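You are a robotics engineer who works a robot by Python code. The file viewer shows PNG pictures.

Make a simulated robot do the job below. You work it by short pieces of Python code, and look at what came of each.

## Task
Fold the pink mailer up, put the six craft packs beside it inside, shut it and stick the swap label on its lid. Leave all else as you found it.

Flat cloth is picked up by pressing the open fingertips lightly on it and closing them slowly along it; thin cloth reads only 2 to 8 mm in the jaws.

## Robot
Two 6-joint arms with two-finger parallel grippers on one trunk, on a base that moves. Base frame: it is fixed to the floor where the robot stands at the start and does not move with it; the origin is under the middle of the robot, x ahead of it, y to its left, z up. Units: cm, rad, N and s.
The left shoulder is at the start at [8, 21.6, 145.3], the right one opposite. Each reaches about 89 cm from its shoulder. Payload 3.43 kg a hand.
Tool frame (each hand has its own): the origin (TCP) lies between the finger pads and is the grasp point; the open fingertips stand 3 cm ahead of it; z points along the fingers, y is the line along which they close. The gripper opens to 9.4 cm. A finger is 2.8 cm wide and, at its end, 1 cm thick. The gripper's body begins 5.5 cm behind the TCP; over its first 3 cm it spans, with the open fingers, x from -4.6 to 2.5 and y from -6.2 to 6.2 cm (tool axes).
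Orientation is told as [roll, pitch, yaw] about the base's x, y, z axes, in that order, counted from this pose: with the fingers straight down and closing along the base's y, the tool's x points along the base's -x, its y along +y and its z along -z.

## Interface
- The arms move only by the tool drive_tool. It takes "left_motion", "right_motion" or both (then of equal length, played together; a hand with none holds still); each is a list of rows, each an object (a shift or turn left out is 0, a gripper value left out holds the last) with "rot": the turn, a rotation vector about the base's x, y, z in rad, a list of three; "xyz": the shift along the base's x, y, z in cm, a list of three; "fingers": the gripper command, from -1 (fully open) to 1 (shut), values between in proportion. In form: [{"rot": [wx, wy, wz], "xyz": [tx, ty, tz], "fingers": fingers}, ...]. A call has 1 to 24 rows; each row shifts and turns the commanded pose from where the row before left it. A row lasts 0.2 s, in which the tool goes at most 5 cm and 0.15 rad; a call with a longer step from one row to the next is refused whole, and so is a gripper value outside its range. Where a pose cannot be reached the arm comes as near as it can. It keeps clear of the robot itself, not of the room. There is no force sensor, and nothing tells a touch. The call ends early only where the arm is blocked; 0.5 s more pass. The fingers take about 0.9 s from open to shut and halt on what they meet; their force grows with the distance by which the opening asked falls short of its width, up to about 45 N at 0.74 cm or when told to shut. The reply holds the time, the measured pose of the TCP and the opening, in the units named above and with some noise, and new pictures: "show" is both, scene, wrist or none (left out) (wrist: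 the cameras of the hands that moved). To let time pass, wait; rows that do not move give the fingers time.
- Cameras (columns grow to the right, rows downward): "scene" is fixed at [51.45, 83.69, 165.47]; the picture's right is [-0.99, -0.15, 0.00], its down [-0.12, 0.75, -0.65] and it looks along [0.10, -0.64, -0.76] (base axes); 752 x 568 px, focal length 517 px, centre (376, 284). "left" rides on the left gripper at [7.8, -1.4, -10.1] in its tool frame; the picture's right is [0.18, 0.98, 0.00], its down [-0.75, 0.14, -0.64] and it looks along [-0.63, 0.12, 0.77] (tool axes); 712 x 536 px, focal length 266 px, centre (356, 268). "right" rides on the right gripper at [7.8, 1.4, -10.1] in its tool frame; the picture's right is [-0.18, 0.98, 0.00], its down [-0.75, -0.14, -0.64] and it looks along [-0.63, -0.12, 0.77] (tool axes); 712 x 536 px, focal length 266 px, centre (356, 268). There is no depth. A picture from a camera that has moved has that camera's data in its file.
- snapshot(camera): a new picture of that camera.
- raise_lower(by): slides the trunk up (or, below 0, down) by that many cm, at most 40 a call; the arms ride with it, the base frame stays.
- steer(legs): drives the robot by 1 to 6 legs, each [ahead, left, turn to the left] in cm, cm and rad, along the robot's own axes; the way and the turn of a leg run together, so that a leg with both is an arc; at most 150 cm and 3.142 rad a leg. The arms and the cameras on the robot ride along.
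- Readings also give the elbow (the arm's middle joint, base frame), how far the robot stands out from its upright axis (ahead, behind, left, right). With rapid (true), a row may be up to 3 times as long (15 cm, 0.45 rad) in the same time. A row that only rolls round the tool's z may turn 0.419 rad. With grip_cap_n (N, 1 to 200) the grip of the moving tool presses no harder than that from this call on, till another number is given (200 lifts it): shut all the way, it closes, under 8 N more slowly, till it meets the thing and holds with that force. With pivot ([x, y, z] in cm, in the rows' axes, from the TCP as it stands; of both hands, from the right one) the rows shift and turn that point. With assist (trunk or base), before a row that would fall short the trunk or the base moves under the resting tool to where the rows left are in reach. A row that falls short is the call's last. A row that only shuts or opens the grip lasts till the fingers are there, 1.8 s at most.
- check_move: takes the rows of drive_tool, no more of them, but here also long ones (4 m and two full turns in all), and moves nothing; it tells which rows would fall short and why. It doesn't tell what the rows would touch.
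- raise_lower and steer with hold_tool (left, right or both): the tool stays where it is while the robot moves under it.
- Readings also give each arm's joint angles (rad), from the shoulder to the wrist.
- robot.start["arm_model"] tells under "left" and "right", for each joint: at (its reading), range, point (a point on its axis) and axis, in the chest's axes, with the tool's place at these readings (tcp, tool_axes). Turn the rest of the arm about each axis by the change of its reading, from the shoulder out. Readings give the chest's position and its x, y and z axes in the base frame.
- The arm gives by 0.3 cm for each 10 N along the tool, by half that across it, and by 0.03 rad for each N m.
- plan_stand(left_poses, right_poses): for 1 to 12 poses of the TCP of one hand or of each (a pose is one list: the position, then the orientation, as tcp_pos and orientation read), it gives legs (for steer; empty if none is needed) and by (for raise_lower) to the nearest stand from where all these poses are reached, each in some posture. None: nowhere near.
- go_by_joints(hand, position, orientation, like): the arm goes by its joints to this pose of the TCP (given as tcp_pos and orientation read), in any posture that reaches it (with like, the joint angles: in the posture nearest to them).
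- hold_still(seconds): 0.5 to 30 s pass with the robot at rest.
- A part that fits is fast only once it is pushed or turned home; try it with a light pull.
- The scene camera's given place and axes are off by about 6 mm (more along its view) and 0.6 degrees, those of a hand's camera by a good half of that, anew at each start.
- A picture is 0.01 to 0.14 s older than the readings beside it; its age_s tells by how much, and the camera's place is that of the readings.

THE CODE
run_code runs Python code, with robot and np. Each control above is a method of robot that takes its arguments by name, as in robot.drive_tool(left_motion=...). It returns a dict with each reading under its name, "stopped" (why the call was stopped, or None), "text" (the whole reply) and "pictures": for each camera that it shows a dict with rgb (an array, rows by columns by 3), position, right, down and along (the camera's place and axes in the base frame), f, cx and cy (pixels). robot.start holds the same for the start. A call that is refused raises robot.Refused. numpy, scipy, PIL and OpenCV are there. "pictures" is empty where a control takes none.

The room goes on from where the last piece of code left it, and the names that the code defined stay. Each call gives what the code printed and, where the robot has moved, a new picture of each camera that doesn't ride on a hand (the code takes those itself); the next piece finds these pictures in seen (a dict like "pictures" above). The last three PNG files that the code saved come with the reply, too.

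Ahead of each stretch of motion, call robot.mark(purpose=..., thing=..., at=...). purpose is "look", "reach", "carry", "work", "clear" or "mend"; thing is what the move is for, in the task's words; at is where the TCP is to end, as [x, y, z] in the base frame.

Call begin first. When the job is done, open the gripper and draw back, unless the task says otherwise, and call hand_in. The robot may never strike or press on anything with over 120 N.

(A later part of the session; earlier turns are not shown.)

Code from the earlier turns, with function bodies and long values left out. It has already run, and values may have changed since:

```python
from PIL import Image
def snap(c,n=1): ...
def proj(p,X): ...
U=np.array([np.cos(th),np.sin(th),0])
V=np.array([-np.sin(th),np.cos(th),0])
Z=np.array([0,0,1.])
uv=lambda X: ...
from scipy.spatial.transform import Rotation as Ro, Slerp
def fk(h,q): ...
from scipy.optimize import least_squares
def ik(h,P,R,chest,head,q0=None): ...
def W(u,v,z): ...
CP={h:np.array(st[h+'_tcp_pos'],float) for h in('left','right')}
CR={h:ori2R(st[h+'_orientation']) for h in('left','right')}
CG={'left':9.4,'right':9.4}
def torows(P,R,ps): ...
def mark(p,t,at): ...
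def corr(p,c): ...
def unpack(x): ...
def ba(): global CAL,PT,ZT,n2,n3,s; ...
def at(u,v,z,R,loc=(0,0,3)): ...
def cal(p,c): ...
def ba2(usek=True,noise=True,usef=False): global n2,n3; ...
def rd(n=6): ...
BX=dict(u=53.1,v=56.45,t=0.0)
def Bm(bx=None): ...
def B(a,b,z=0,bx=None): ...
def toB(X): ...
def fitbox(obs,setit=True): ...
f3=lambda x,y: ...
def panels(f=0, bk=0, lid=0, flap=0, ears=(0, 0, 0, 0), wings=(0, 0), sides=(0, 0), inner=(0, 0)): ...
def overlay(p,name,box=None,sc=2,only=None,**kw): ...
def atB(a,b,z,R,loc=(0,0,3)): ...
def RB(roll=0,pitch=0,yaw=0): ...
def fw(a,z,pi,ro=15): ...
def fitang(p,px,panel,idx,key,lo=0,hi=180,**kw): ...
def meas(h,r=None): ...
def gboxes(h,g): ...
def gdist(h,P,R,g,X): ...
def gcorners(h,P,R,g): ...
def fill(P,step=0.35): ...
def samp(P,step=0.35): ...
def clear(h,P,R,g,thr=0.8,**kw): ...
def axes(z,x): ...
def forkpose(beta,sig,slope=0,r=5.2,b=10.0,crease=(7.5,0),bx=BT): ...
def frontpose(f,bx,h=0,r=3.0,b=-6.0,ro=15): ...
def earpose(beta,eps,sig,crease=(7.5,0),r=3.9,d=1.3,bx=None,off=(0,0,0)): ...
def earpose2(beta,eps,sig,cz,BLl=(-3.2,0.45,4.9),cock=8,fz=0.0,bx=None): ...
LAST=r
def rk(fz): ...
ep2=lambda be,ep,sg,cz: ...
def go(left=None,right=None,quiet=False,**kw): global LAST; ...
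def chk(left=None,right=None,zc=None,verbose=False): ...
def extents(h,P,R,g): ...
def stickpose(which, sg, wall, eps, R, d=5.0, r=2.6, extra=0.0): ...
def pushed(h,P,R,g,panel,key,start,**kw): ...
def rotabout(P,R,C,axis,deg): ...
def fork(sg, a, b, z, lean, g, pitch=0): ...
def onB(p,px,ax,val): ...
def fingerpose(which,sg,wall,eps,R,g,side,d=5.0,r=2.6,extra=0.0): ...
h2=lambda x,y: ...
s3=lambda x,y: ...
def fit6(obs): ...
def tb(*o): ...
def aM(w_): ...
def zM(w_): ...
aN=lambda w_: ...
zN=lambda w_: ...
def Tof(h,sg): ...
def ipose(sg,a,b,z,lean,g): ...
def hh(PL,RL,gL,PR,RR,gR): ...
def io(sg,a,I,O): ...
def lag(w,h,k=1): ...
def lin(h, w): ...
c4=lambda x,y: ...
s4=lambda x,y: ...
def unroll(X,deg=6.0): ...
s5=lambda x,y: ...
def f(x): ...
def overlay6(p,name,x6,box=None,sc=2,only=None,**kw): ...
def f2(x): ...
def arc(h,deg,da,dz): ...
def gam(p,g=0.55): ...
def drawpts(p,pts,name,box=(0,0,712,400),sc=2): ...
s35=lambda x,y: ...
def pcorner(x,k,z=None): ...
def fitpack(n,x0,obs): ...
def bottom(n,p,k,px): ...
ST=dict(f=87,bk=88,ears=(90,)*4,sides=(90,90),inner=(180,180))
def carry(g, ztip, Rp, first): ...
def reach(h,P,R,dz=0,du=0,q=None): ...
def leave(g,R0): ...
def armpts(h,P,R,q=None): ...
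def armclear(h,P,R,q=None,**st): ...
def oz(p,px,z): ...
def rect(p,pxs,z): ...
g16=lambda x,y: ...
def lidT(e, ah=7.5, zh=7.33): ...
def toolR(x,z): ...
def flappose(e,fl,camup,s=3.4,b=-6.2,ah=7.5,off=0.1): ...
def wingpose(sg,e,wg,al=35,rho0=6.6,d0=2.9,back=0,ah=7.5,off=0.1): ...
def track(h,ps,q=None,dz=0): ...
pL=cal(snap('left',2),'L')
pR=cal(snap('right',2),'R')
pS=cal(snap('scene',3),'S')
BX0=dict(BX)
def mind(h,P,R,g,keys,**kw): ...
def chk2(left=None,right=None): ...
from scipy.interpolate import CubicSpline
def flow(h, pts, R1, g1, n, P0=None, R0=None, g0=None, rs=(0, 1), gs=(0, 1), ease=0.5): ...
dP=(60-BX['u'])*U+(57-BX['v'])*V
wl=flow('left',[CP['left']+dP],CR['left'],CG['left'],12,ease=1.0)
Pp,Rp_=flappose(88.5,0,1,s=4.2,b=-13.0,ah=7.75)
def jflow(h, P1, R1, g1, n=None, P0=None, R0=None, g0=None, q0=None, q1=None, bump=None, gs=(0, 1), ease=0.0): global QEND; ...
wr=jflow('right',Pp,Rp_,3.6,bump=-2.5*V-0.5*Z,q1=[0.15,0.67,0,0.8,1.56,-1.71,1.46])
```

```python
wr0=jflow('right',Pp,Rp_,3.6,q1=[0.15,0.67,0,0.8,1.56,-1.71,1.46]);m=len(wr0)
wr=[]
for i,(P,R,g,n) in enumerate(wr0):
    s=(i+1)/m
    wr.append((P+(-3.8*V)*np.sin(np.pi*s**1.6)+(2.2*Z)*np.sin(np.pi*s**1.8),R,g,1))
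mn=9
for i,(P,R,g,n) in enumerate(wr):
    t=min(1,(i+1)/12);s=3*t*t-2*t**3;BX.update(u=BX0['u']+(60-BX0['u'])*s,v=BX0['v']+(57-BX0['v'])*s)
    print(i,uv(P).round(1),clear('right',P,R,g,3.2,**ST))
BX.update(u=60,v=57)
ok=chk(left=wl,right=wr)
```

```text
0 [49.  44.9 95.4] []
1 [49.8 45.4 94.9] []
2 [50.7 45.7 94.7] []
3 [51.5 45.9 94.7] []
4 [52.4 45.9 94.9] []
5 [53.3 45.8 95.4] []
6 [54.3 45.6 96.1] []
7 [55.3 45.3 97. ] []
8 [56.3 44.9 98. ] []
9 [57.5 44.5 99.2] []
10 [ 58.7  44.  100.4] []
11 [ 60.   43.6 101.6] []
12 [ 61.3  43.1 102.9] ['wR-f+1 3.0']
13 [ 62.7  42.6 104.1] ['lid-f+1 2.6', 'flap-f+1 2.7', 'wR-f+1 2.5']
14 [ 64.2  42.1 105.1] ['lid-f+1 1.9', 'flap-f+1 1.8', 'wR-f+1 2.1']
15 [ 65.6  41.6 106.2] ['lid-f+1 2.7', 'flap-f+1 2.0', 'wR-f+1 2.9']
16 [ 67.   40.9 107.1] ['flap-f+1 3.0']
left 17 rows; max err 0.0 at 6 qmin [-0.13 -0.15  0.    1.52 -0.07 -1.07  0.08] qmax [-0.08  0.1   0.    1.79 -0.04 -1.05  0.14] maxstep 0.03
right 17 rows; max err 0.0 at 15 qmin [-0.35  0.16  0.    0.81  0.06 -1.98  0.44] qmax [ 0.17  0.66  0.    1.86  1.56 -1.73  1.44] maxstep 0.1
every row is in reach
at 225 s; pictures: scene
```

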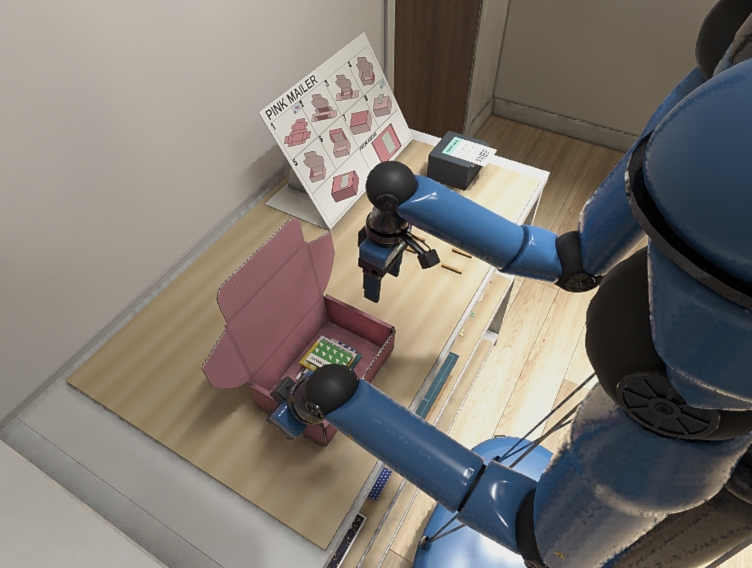

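```python
BX.update(u=60,v=57)
Pp,Rp_=flappose(91.5,0,1,s=4.2,b=-13.0,ah=7.7)
wr0=jflow('right',Pp,Rp_,3.6,q1=[0.15,0.67,0,0.8,1.56,-1.71,1.46]);m=len(wr0)
wr=[(P+(-4.2*V)*np.sin(np.pi*((i+1)/m)**1.6)+(2.2*Z)*np.sin(np.pi*((i+1)/m)**1.8),R,g,1) for i,(P,R,g,n) in enumerate(wr0)]
if chk(left=wl,right=wr):
    mark('reach','front flap of the pink mailer',Pp)
    go(left=wl,right=wr)
def pics(names='SLR',box=(180,150,500,430)):
    global pS,pL,pR
    pS=cal(snap('scene',3),'S');pL=cal(snap('left',2),'L');pR=cal(snap('right',2),'R')
    if 'S' in names: Image.fromarray(pS['rgb']).crop(box).resize((1280,1120),Image.BICUBIC).save('S.png')
    if 'L' in names: Image.fromarray(pL['rgb']).resize((1424,1072),Image.BICUBIC).save('L.png')
    if 'R' in names: Image.fromarray(pR['rgb']).resize((1424,1072),Image.BICUBIC).save('R.png')
pics('')
overlay(pS,'S.png',(180,150,500,430),4,only=('front','back','lid','flap','wL','wR','sL','sR'),**ST)
overlay(pR,'R.png',None,2,only=('front','back','lid','flap','wL','wR','sL','sR'),**ST)
```

```text
left 17 rows; max err 0.0 at 6 qmin [-0.13 -0.15  0.    1.52 -0.07 -1.07  0.08] qmax [-0.08  0.1   0.    1.79 -0.04 -1.05  0.14] maxstep 0.03
right 17 rows; max err 0.0 at 15 qmin [-0.35  0.17  0.    0.73  0.06 -1.98  0.45] qmax [ 0.17  0.71  0.    1.86  1.55 -1.72  1.46] maxstep 0.1
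every row is in reach
left uvz [60.96 67.75 85.16] err [-0.28 -0.09 -0.14] rot err [-0.01 -0.4  -0.17] gap 1.3 q [-0.13  0.09  0.    1.53 -0.08 -1.04  0.14]
right uvz [ 68.42  40.8  106.99] err [ 0.45 -0.04 -0.11] rot err [ 0.08 -0.14 -0.18] gap 3.55 q [ 0.17  0.73  0.    0.69  1.55 -1.72  1.44]
t 229.8 chest [  3.26  51.81 140.29] stopped None
at 230 s; pictures: scene, S.png, R.png
```

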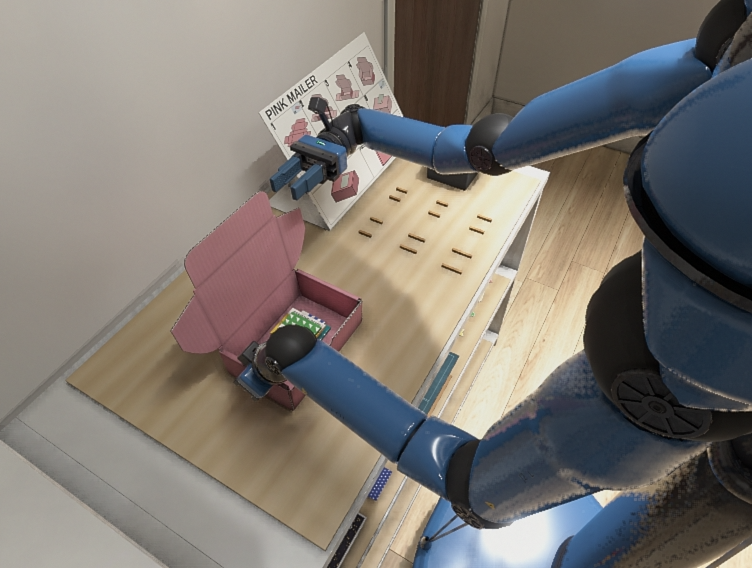

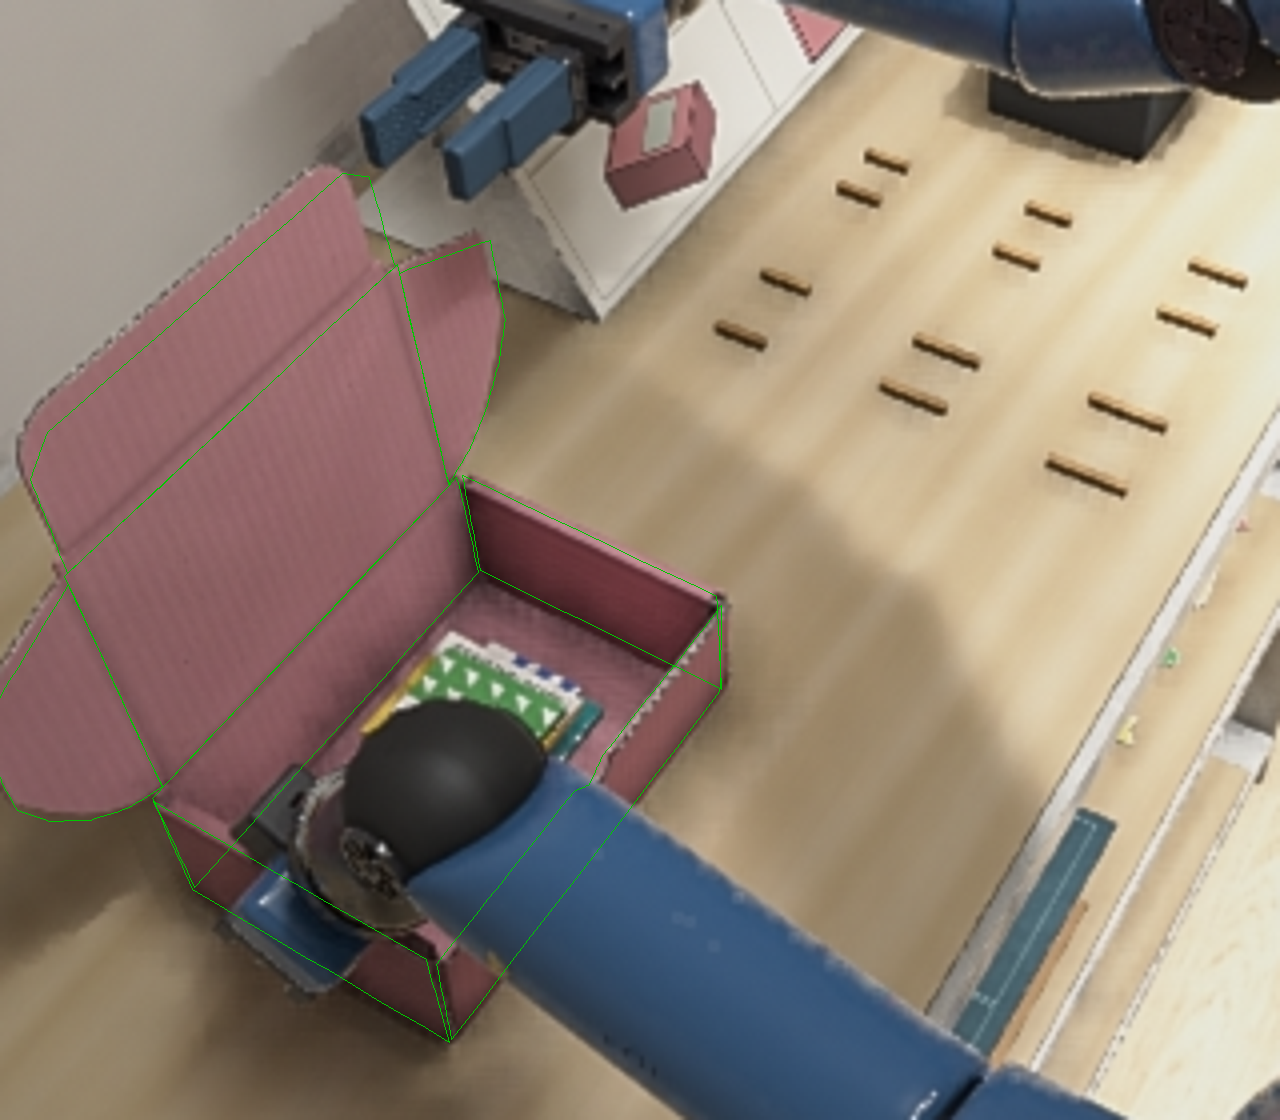

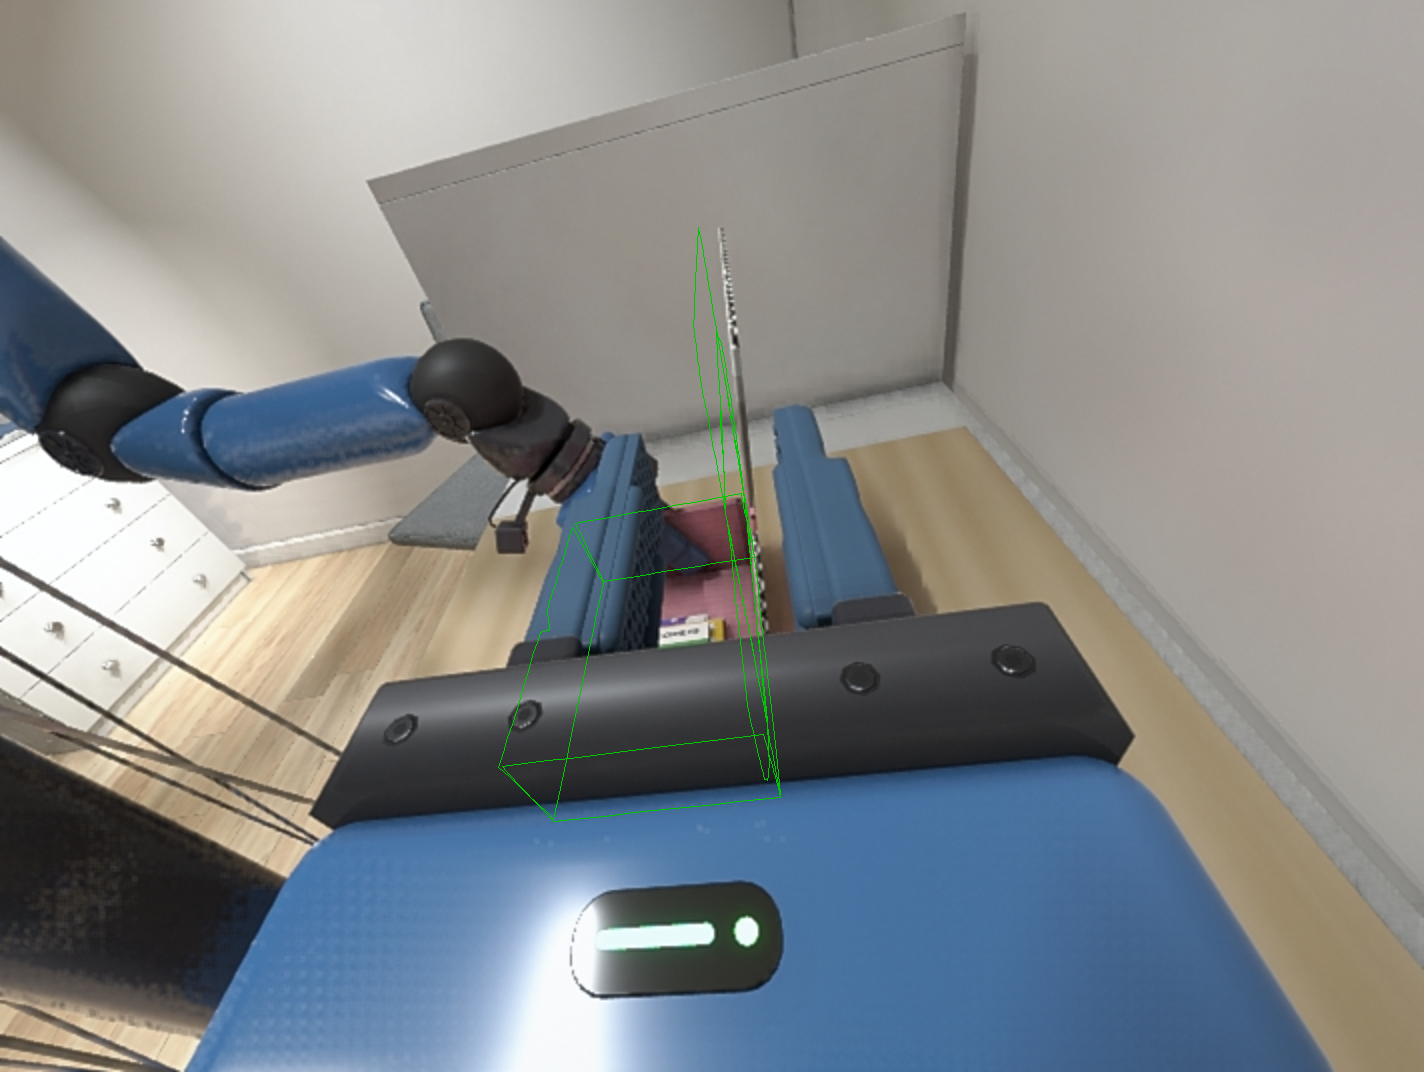

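```python
s5=lambda x,y:(180+x/4,150+y/4)
def fitlid(obs,free,st,fitbx=False,setit=False):
    # obs: (pic,panel,index,px)
    keys=list(free);bx0=dict(BX)
    def mkst(x):
        s=dict(st)
        for k,v in zip(keys,x):
            if k=='wR': s['wings']=(v,s.get('wings',(0,0))[1])
            elif k=='wL': s['wings']=(s.get('wings',(0,0))[0],v)
            else: s[k]=v
        return s
    def f(x):
        bx=dict(u=x[-3],v=x[-2],t=x[-1]) if fitbx else bx0
        pn=panels(**mkst(x));return np.concatenate([proj(p,B(*pn[k][i],bx=bx))-np.array(px) for p,k,i,px in obs])
    x0=[(st.get('wings',(0,0))[0] if k=='wR' else st.get('wings',(0,0))[1] if k=='wL' else st.get(k,0)) for k in keys]+([BX['u'],BX['v'],BX['t']] if fitbx else [])
    t=least_squares(f,x0,loss='soft_l1');print(dict(zip(keys+['u','v','t'],t.x.round(2))),'res',t.fun.round(1))
    if fitbx and setit: BX.update(u=t.x[-3],v=t.x[-2],t=t.x[-1])
    return mkst(t.x)
obs=[(pS,'wR',5,s5(477,232)),(pS,'lid',1,s5(384,264)),(pS,'lid',2,s5(56,568)),(pR,'flap',3,h2(722,230)),(pR,'flap',2,h2(733,333)),(pR,'wR',5,h2(765,612))]
st=fitlid(obs,['lid'],ST);st=fitlid(obs,['lid','flap'],ST);st=fitlid(obs,['bk'],ST);st2=fitlid(obs,['bk','lid','flap'],ST)
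on=('front','back','lid','flap','wL','wR','sL','sR')
st=fitlid(obs,['lid','flap'],ST)
overlay(pS,'S.png',(160,170,400,420),5,only=on,**st)
overlay(pR,'R.png',(280,90,460,330),5,only=on,**st)
print(panels(**st)['flap'].round(2))
```

```text
{'lid': np.float64(-3.46)} res [ 0.4  1.  -0.5 -1.3 -1.8  0.1 -1.  -3.1 -0.5 -6.4  1.6 45.9]
{'lid': np.float64(-2.91), 'flap': np.float64(-2.16)} res [ 0.9  1.1  0.1 -1.1 -1.2  0.4 -0.7 -3.2  0.2 -6.4 -0.  46. ]
{'bk': np.float64(85.52)} res [-0.1  0.7 -0.8 -1.4 -2.2 -0.1 -1.4 -3.2 -1.1 -6.4  3.5 45.7]
{'bk': np.float64(77.45), 'lid': np.float64(14.18), 'flap': np.float64(-11.3)} res [ 0.7  1.6  1.6  0.   0.5  1.7 -0.6 -1.5  0.2 -3.8  1.  47.1]
{'lid': np.float64(-2.91), 'flap': np.float64(-2.16)} res [ 0.9  1.1  0.1 -1.1 -1.2  0.4 -0.7 -3.2  0.2 -6.4 -0.  46. ]
[[  9.   -10.25  21.74]
 [  9.64 -10.    26.9 ]
 [  9.78  -8.6   28.09]
 [  9.78   8.6   28.09]
 [  9.64  10.    26.9 ]
 [  9.    10.25  21.74]]
at 230 s; pictures: S.png, R.png
```

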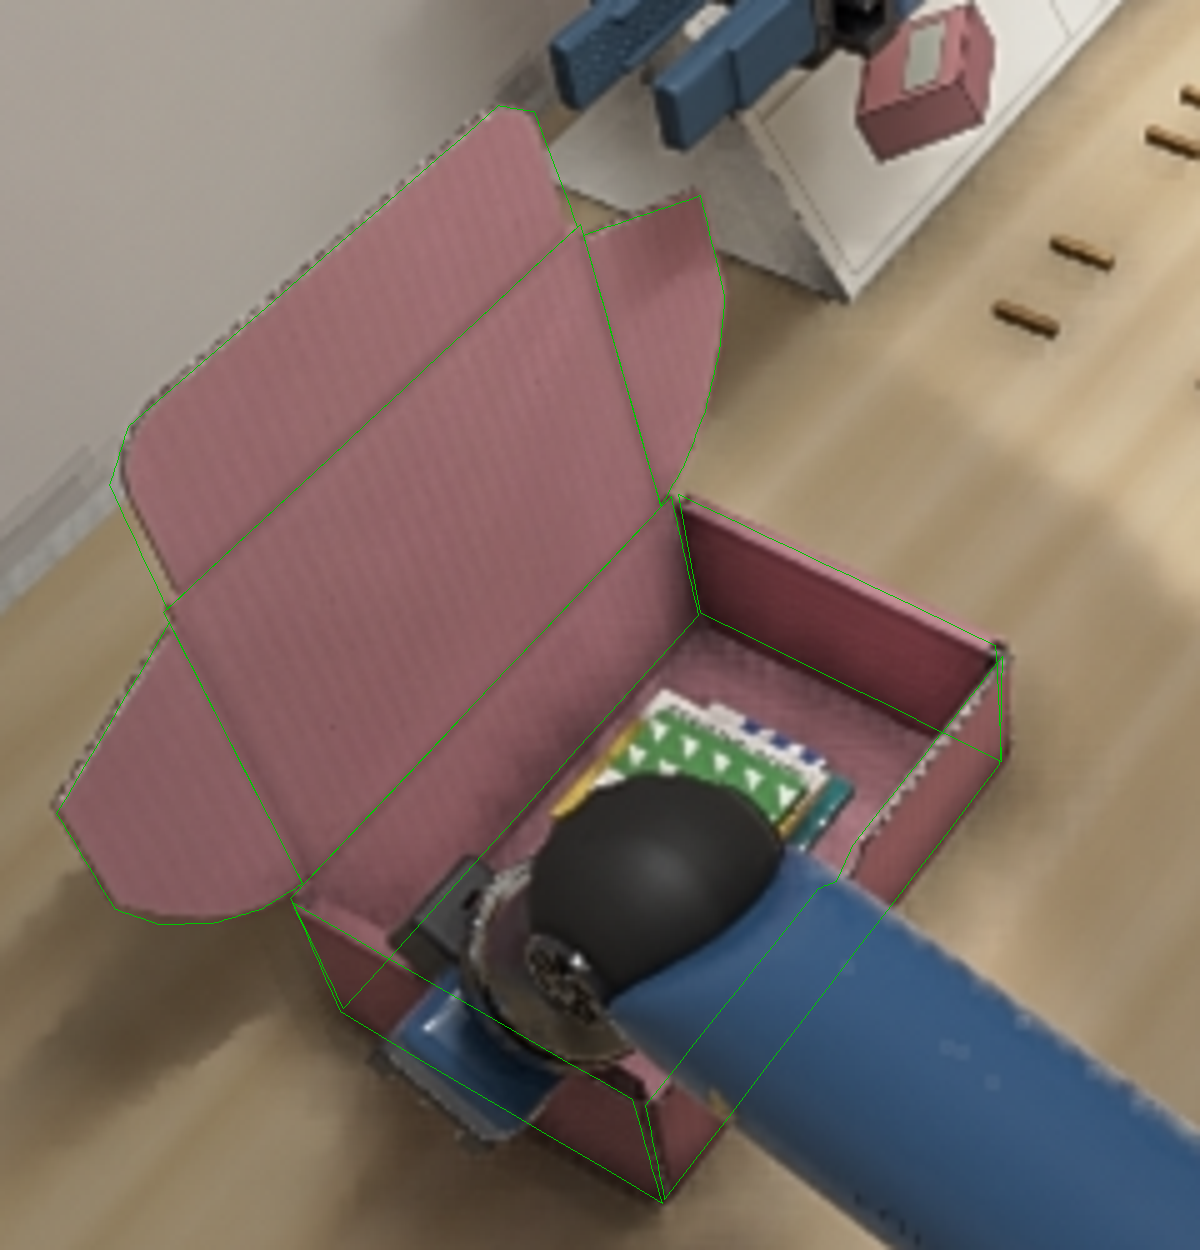

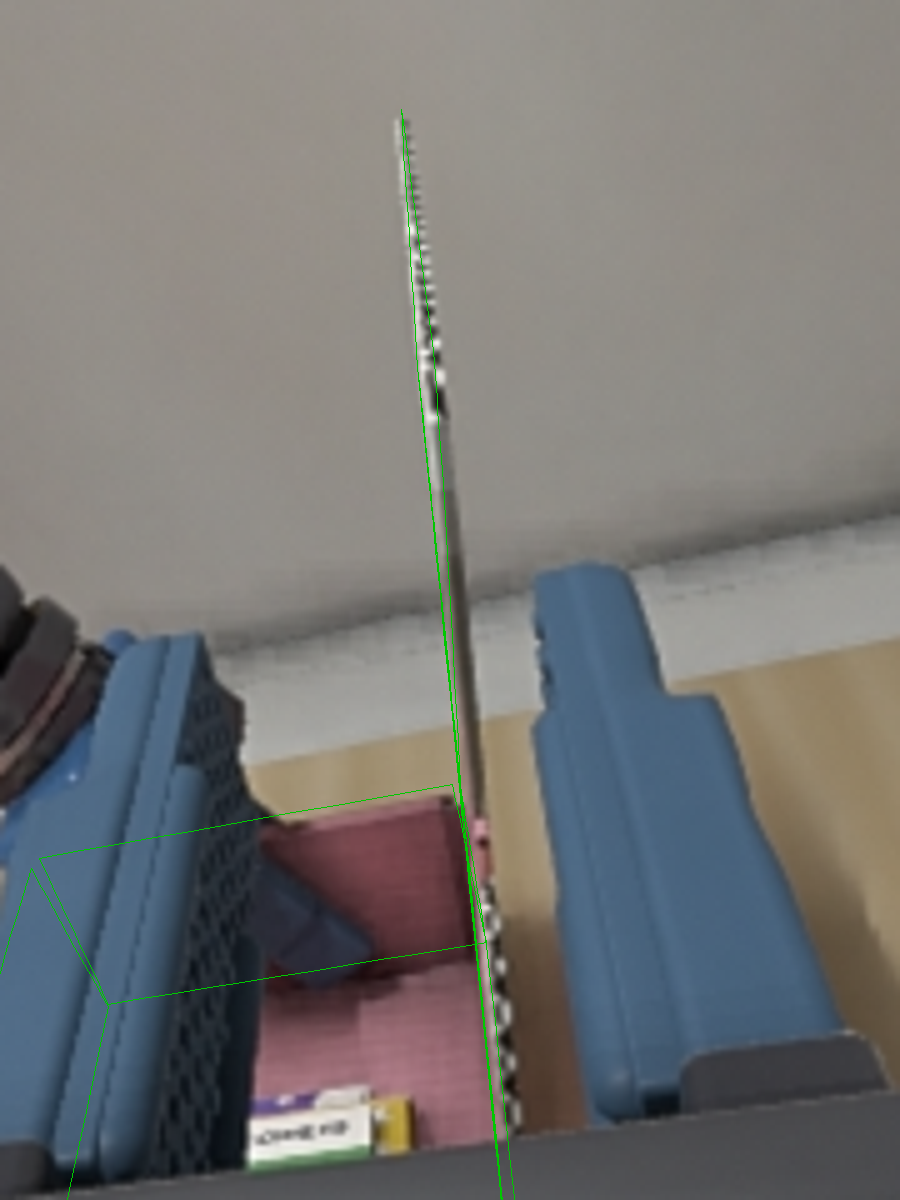

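```python
FP=dict(s=4.25,b=-6.8,ah=7.75,off=0.0)
ST.update(lid=-3.6,flap=0)
for e,fl in ((95.7,0),(94,25),(93,50),(92,75),(91,90),(90,102)):
    P,R=flappose(e,fl,1,**FP);st=dict(ST,lid=92-e,flap=fl)
    print(e,fl,toB(P+3*R[:,2]).round(2),[c for c in clear('right',P,R,0.7,1.5,**st) if not c.startswith('flap-f')])
P0,R0=flappose(95.7,0,1,**FP);ER=-0.35*U
Pm,_=flappose(95.7,0,1,**dict(FP,b=-11.2))
w=[(Pm+ER,R0,3.2,1),(P0+ER,R0,2.6,2)]
if chk(right=w):
    mark('reach','front flap of the pink mailer',P0)
    go(right=w)
pics('')
overlay(pR,'R.png',(280,90,460,330),5,only=('flap',),**ST)
P,R=meas('right');print(toB(P+3*R[:,2]).round(2))
```

```text
95.7 0 [ 9.61 -6.8  25.99] []
94 25 [ 7.24 -6.8  25.76] []
93 50 [ 5.4  -6.8  24.71] ['wR-bbox 1.3']
92 75 [ 4.19 -6.8  23.06] ['wR-bbox 0.8']
91 90 [ 3.75 -6.8  21.9 ] ['wR-bbox 0.9']
90 102 [ 3.59 -6.8  20.95] ['wR-body 0.7', 'wR-bbox 0.8']
right 3 rows; max err 0.0 at 1 qmin [ 0.06  0.73  0.    0.65  1.55 -1.69  1.49] qmax [ 0.14  0.75  0.    0.69  1.56 -1.61  1.51] maxstep 0.04
every row is in reach
left uvz [60.96 67.76 85.16] err [-0.29 -0.08 -0.14] rot err [-0.01 -0.4  -0.17] gap 1.3 q [-0.13  0.09  0.    1.53 -0.08 -1.04  0.14]
right uvz [ 69.16  47.11 106.9 ] err [ 0.09  0.1  -0.17] rot err [ 0.05  0.19 -0.12] gap 2.62 q [ 0.06  0.73  0.    0.67  1.57 -1.61  1.51]
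t 231.0 chest [  3.27  51.8  140.29] stopped None
[ 9.36 -6.7  25.82]
at 231 s; pictures: scene, R.png
```

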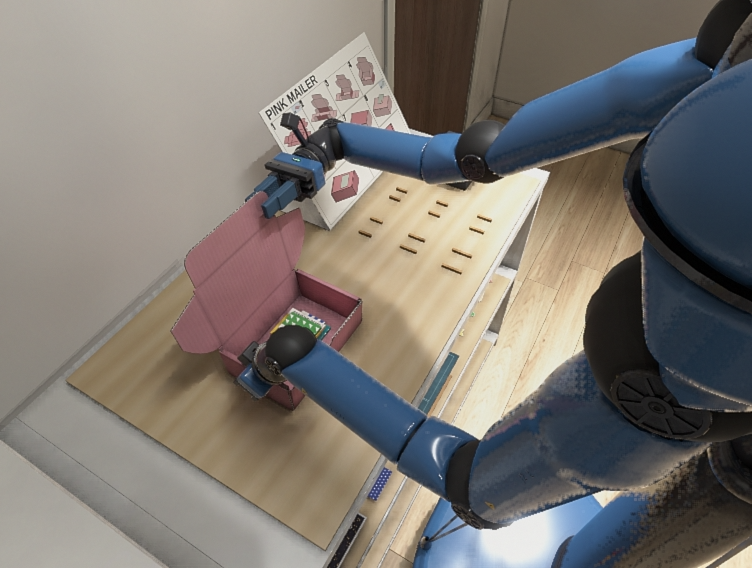

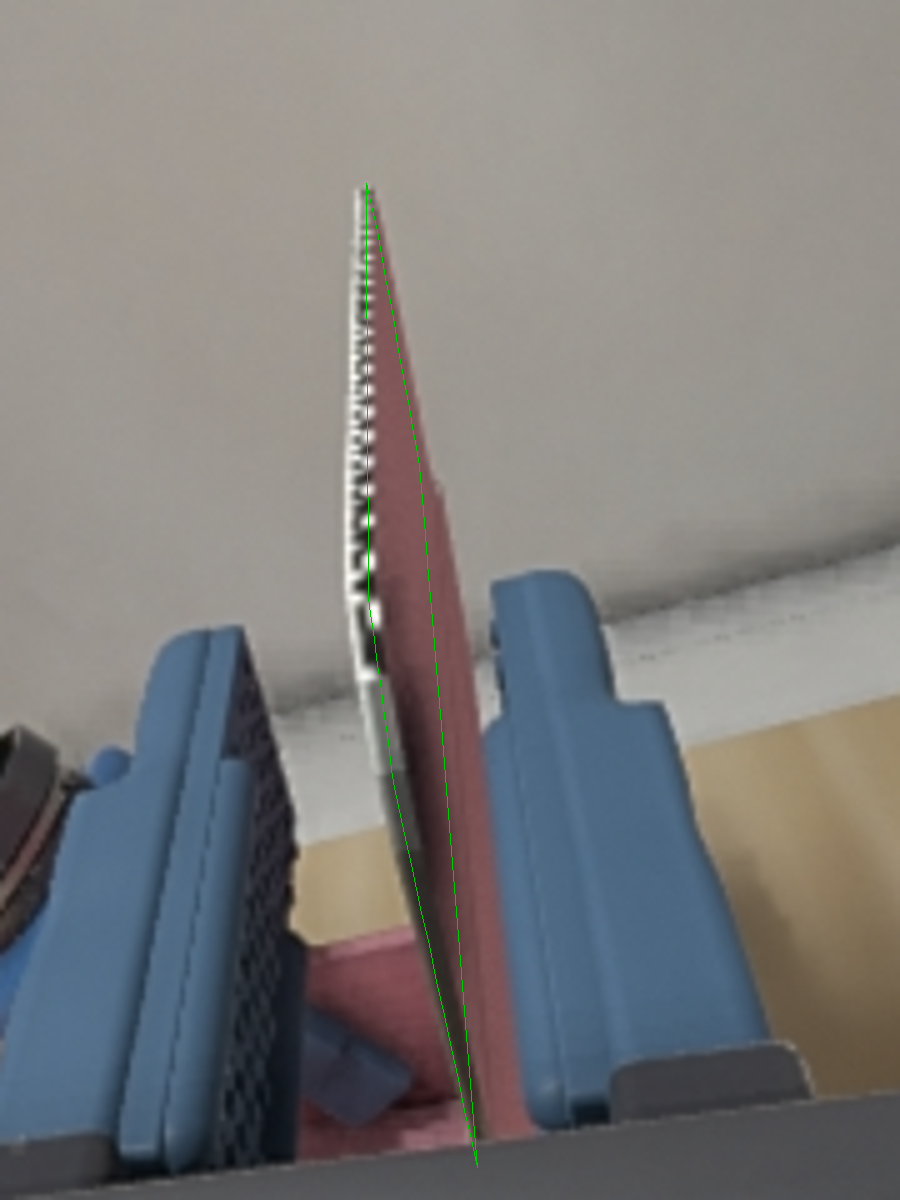

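```python
def fpath(f0,f1,n,g=0.7):
    out=[]
    for fl in np.linspace(f0,f1,n+1)[1:]:
        e=np.interp(fl,[0,30,102],[94.8,93,90.5]);P,R=flappose(e,fl,1,**FP);out.append((P+0.12*Z,R,g,1))
    return out
w=fpath(0,55,8)
if chk(right=[(None,None,0.7,1)]+w):
    mark('work','front flap of the pink mailer',w[-1][0])
    go(right=[(None,None,0.7,1)],quiet=True);print(LAST['right_finger_gap'])
    go(right=w)
pics('')
st=dict(ST,lid=-0.2,flap=55)
overlay(pS,'S.png',(160,170,400,420),5,only=on,**st)
overlay(pR,'R.png',None,2,only=on,**st)
```

```text
right 9 rows; max err 0.0 at 5 qmin [ 0.06  0.54  0.    0.69  1.56 -1.62  0.59] qmax [ 0.06  0.73  0.    0.98  1.57 -1.61  1.51] maxstep 0.13
every row is in reach
0.73
left uvz [61.02 67.74 85.16] err [-0.22 -0.1  -0.14] rot err [-0.   -0.29  0.4 ] gap 1.3 q [-0.14  0.09  0.    1.53 -0.08 -1.04  0.15]
right uvz [ 65.06  47.19 105.66] err [0.35 0.08 0.07] rot err [0.01 0.17 0.13] gap 0.86 q [ 0.06  0.55  0.    0.96  1.57 -1.62  0.59]
t 233.7 chest [  3.27  51.73 140.33] stopped None
at 234 s; pictures: scene, S.png, R.png
```

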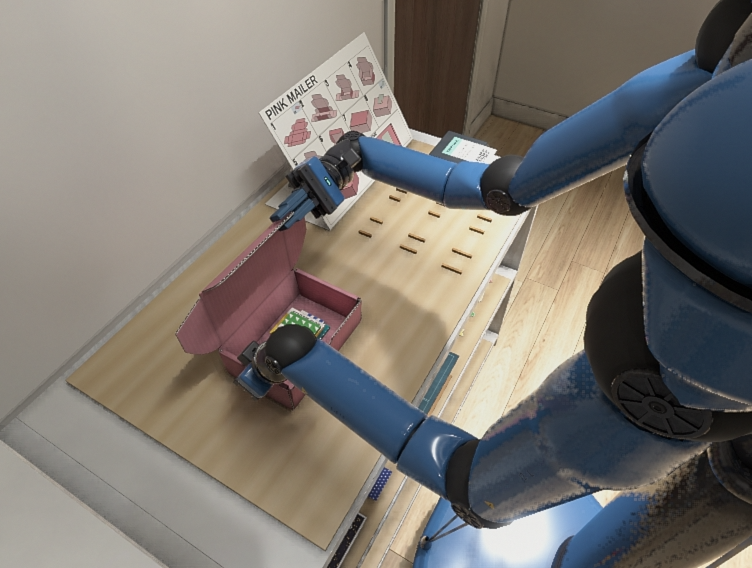

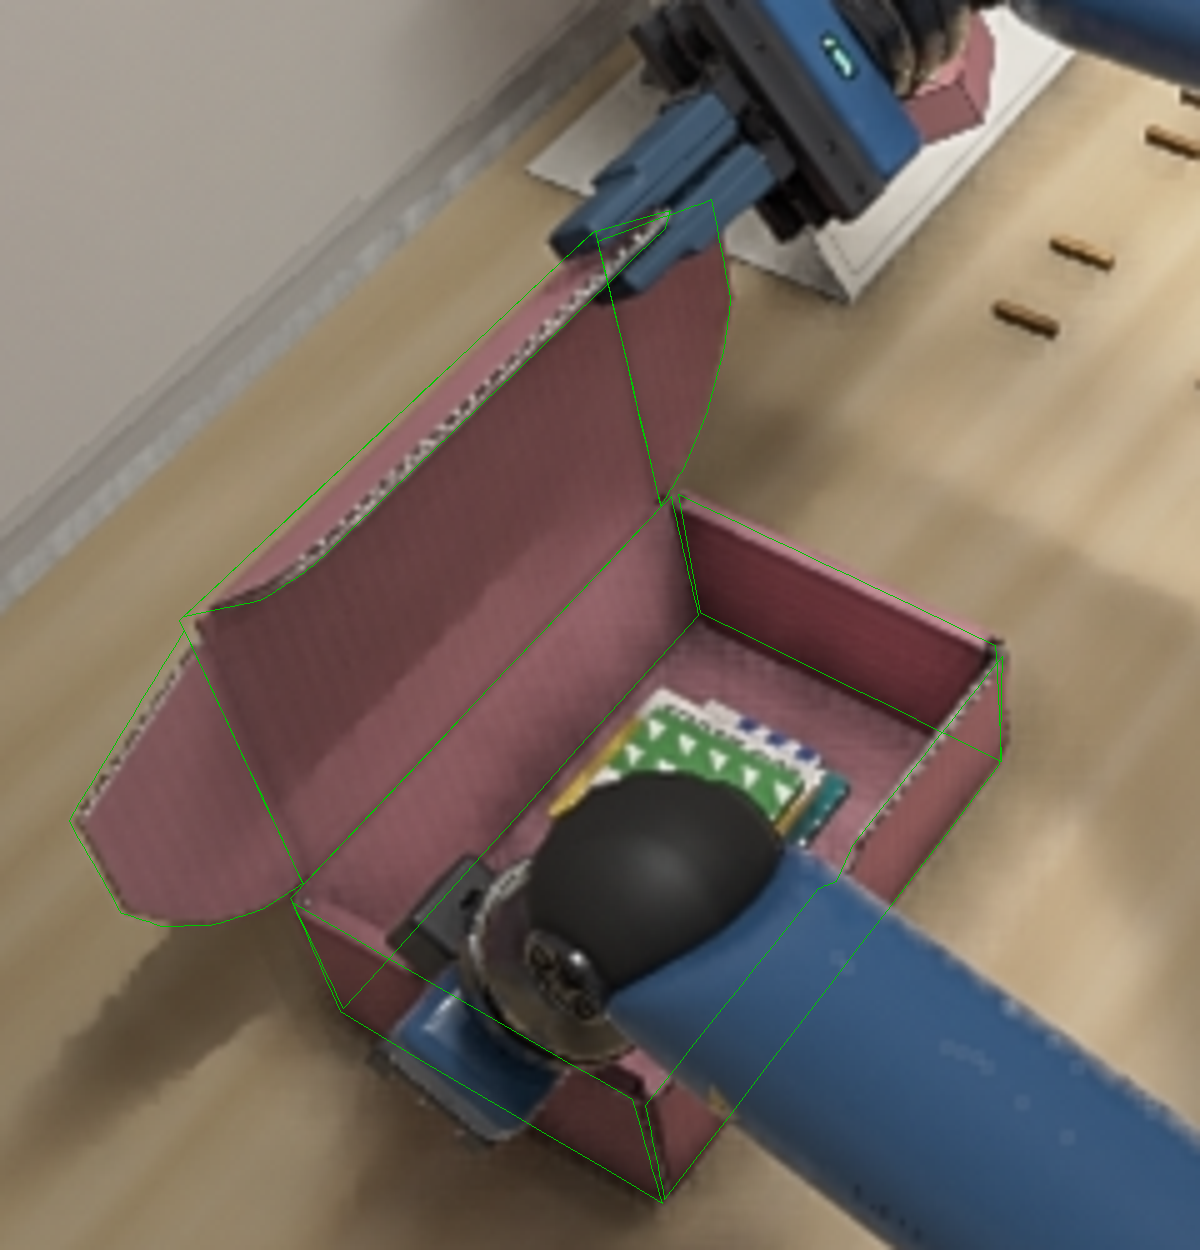

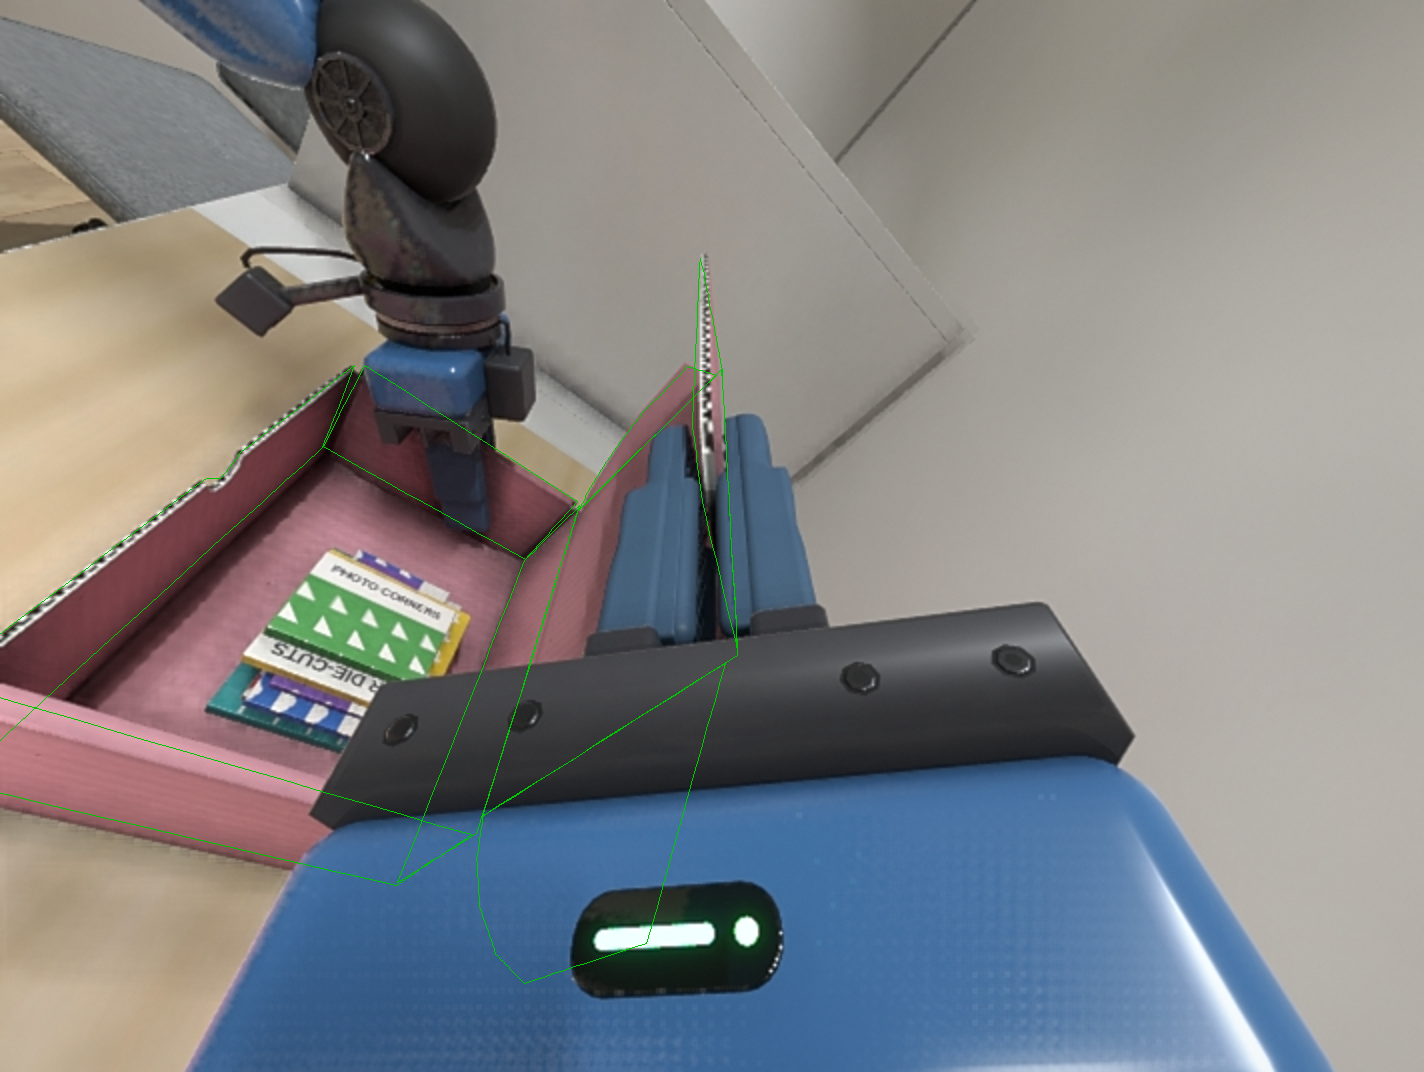

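```python
w=fpath(55,104,7)
if chk(right=w):
    mark('work','front flap of the pink mailer',w[-1][0])
    go(right=w)
pics('')
st=dict(ST,lid=1.5,flap=101)
overlay(pS,'S.png',(160,170,400,420),5,only=on,**st)
overlay(pR,'R.png',None,2,only=on,**st)
```

```text
right 7 rows; max err 0.0 at 6 qmin [ 0.06  0.51  0.    0.88  1.56 -1.62 -0.4 ] qmax [ 0.06  0.53  0.    0.98  1.57 -1.62  0.46] maxstep 0.15
every row is in reach
left uvz [61.02 67.74 85.16] err [-0.22 -0.1  -0.14] rot err [ 0.09 -0.23  0.23] gap 1.3 q [-0.14  0.09  0.    1.53 -0.08 -1.04  0.14]
right uvz [ 63.71  47.03 102.02] err [ 0.16 -0.09 -0.02] rot err [0.08 0.49 0.09] gap 0.81 q [ 0.06  0.53  0.    0.87  1.56 -1.62 -0.39]
t 235.4 chest [  3.3   51.73 140.32] stopped None
at 235 s; pictures: scene, S.png, R.png
```

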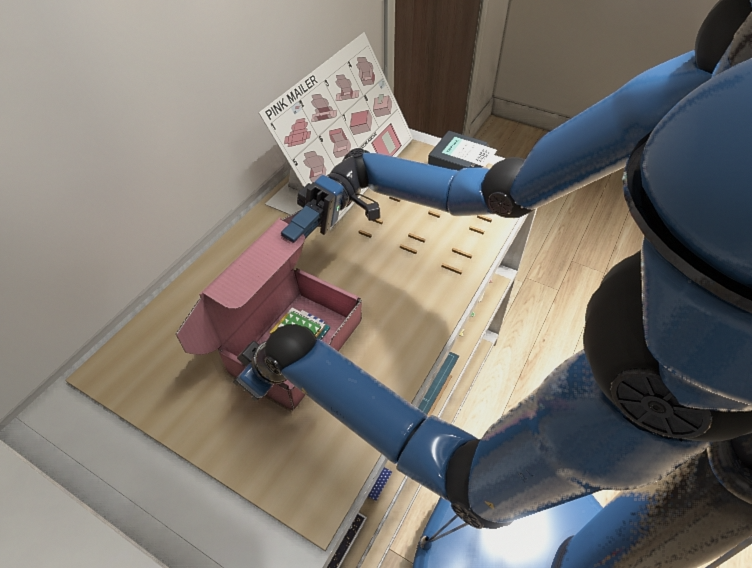

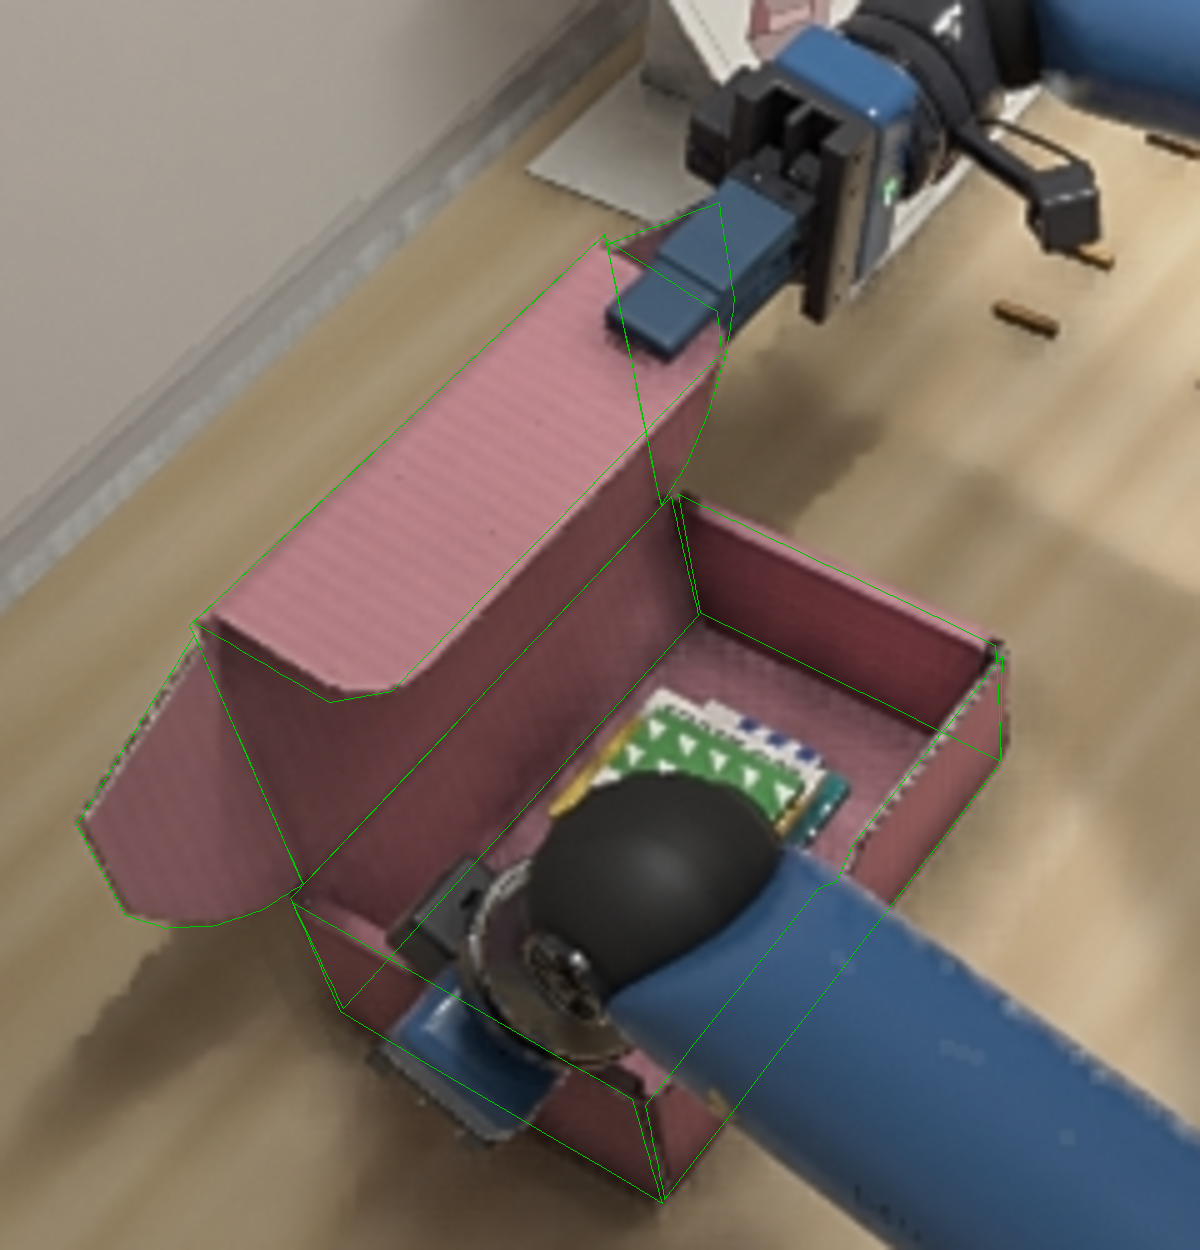

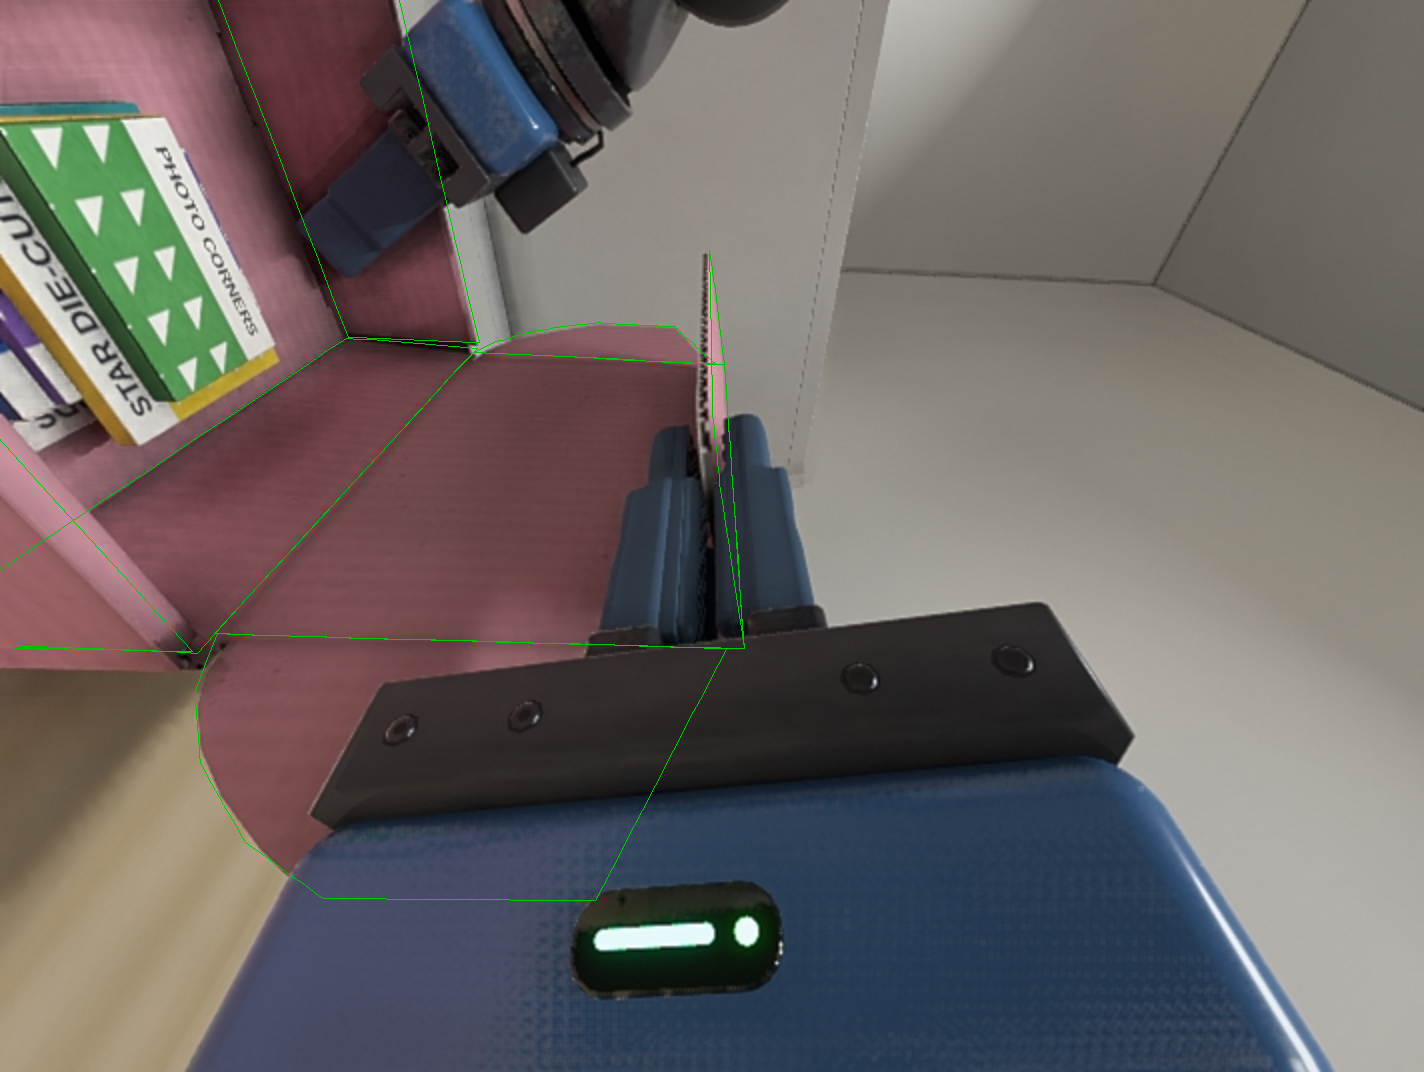

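```python
pR_before=pR
mark('clear','left wall of the pink mailer',CP['left'])
go(left=[(None,None,3.4,1)])
pics('')
a=Image.fromarray(pR_before['rgb']).crop((80,0,280,200)).resize((800,800),Image.BICUBIC);b=Image.fromarray(pR['rgb']).crop((80,0,280,200)).resize((800,800),Image.BICUBIC)
im=Image.new('RGB',(1600,800));im.paste(a,(0,0));im.paste(b,(800,0));im.save('R.png')
Image.fromarray(pL['rgb']).resize((1424,1072),Image.BICUBIC).save('L.png')
```

```text
left uvz [61.05 67.69 85.23] err [-0.2  -0.14 -0.07] rot err [ 0.23 -0.35 -0.19] gap 3.42 q [-0.14  0.09  0.    1.53 -0.08 -1.04  0.14]
right uvz [ 63.7   47.03 102.03] err [ 0.15 -0.1  -0.01] rot err [0.08 0.61 0.15] gap 0.81 q [ 0.06  0.53  0.    0.87  1.56 -1.62 -0.39]
t 236.1 chest [  3.27  51.73 140.33] stopped None
at 236 s; pictures: scene, R.png, L.png
```

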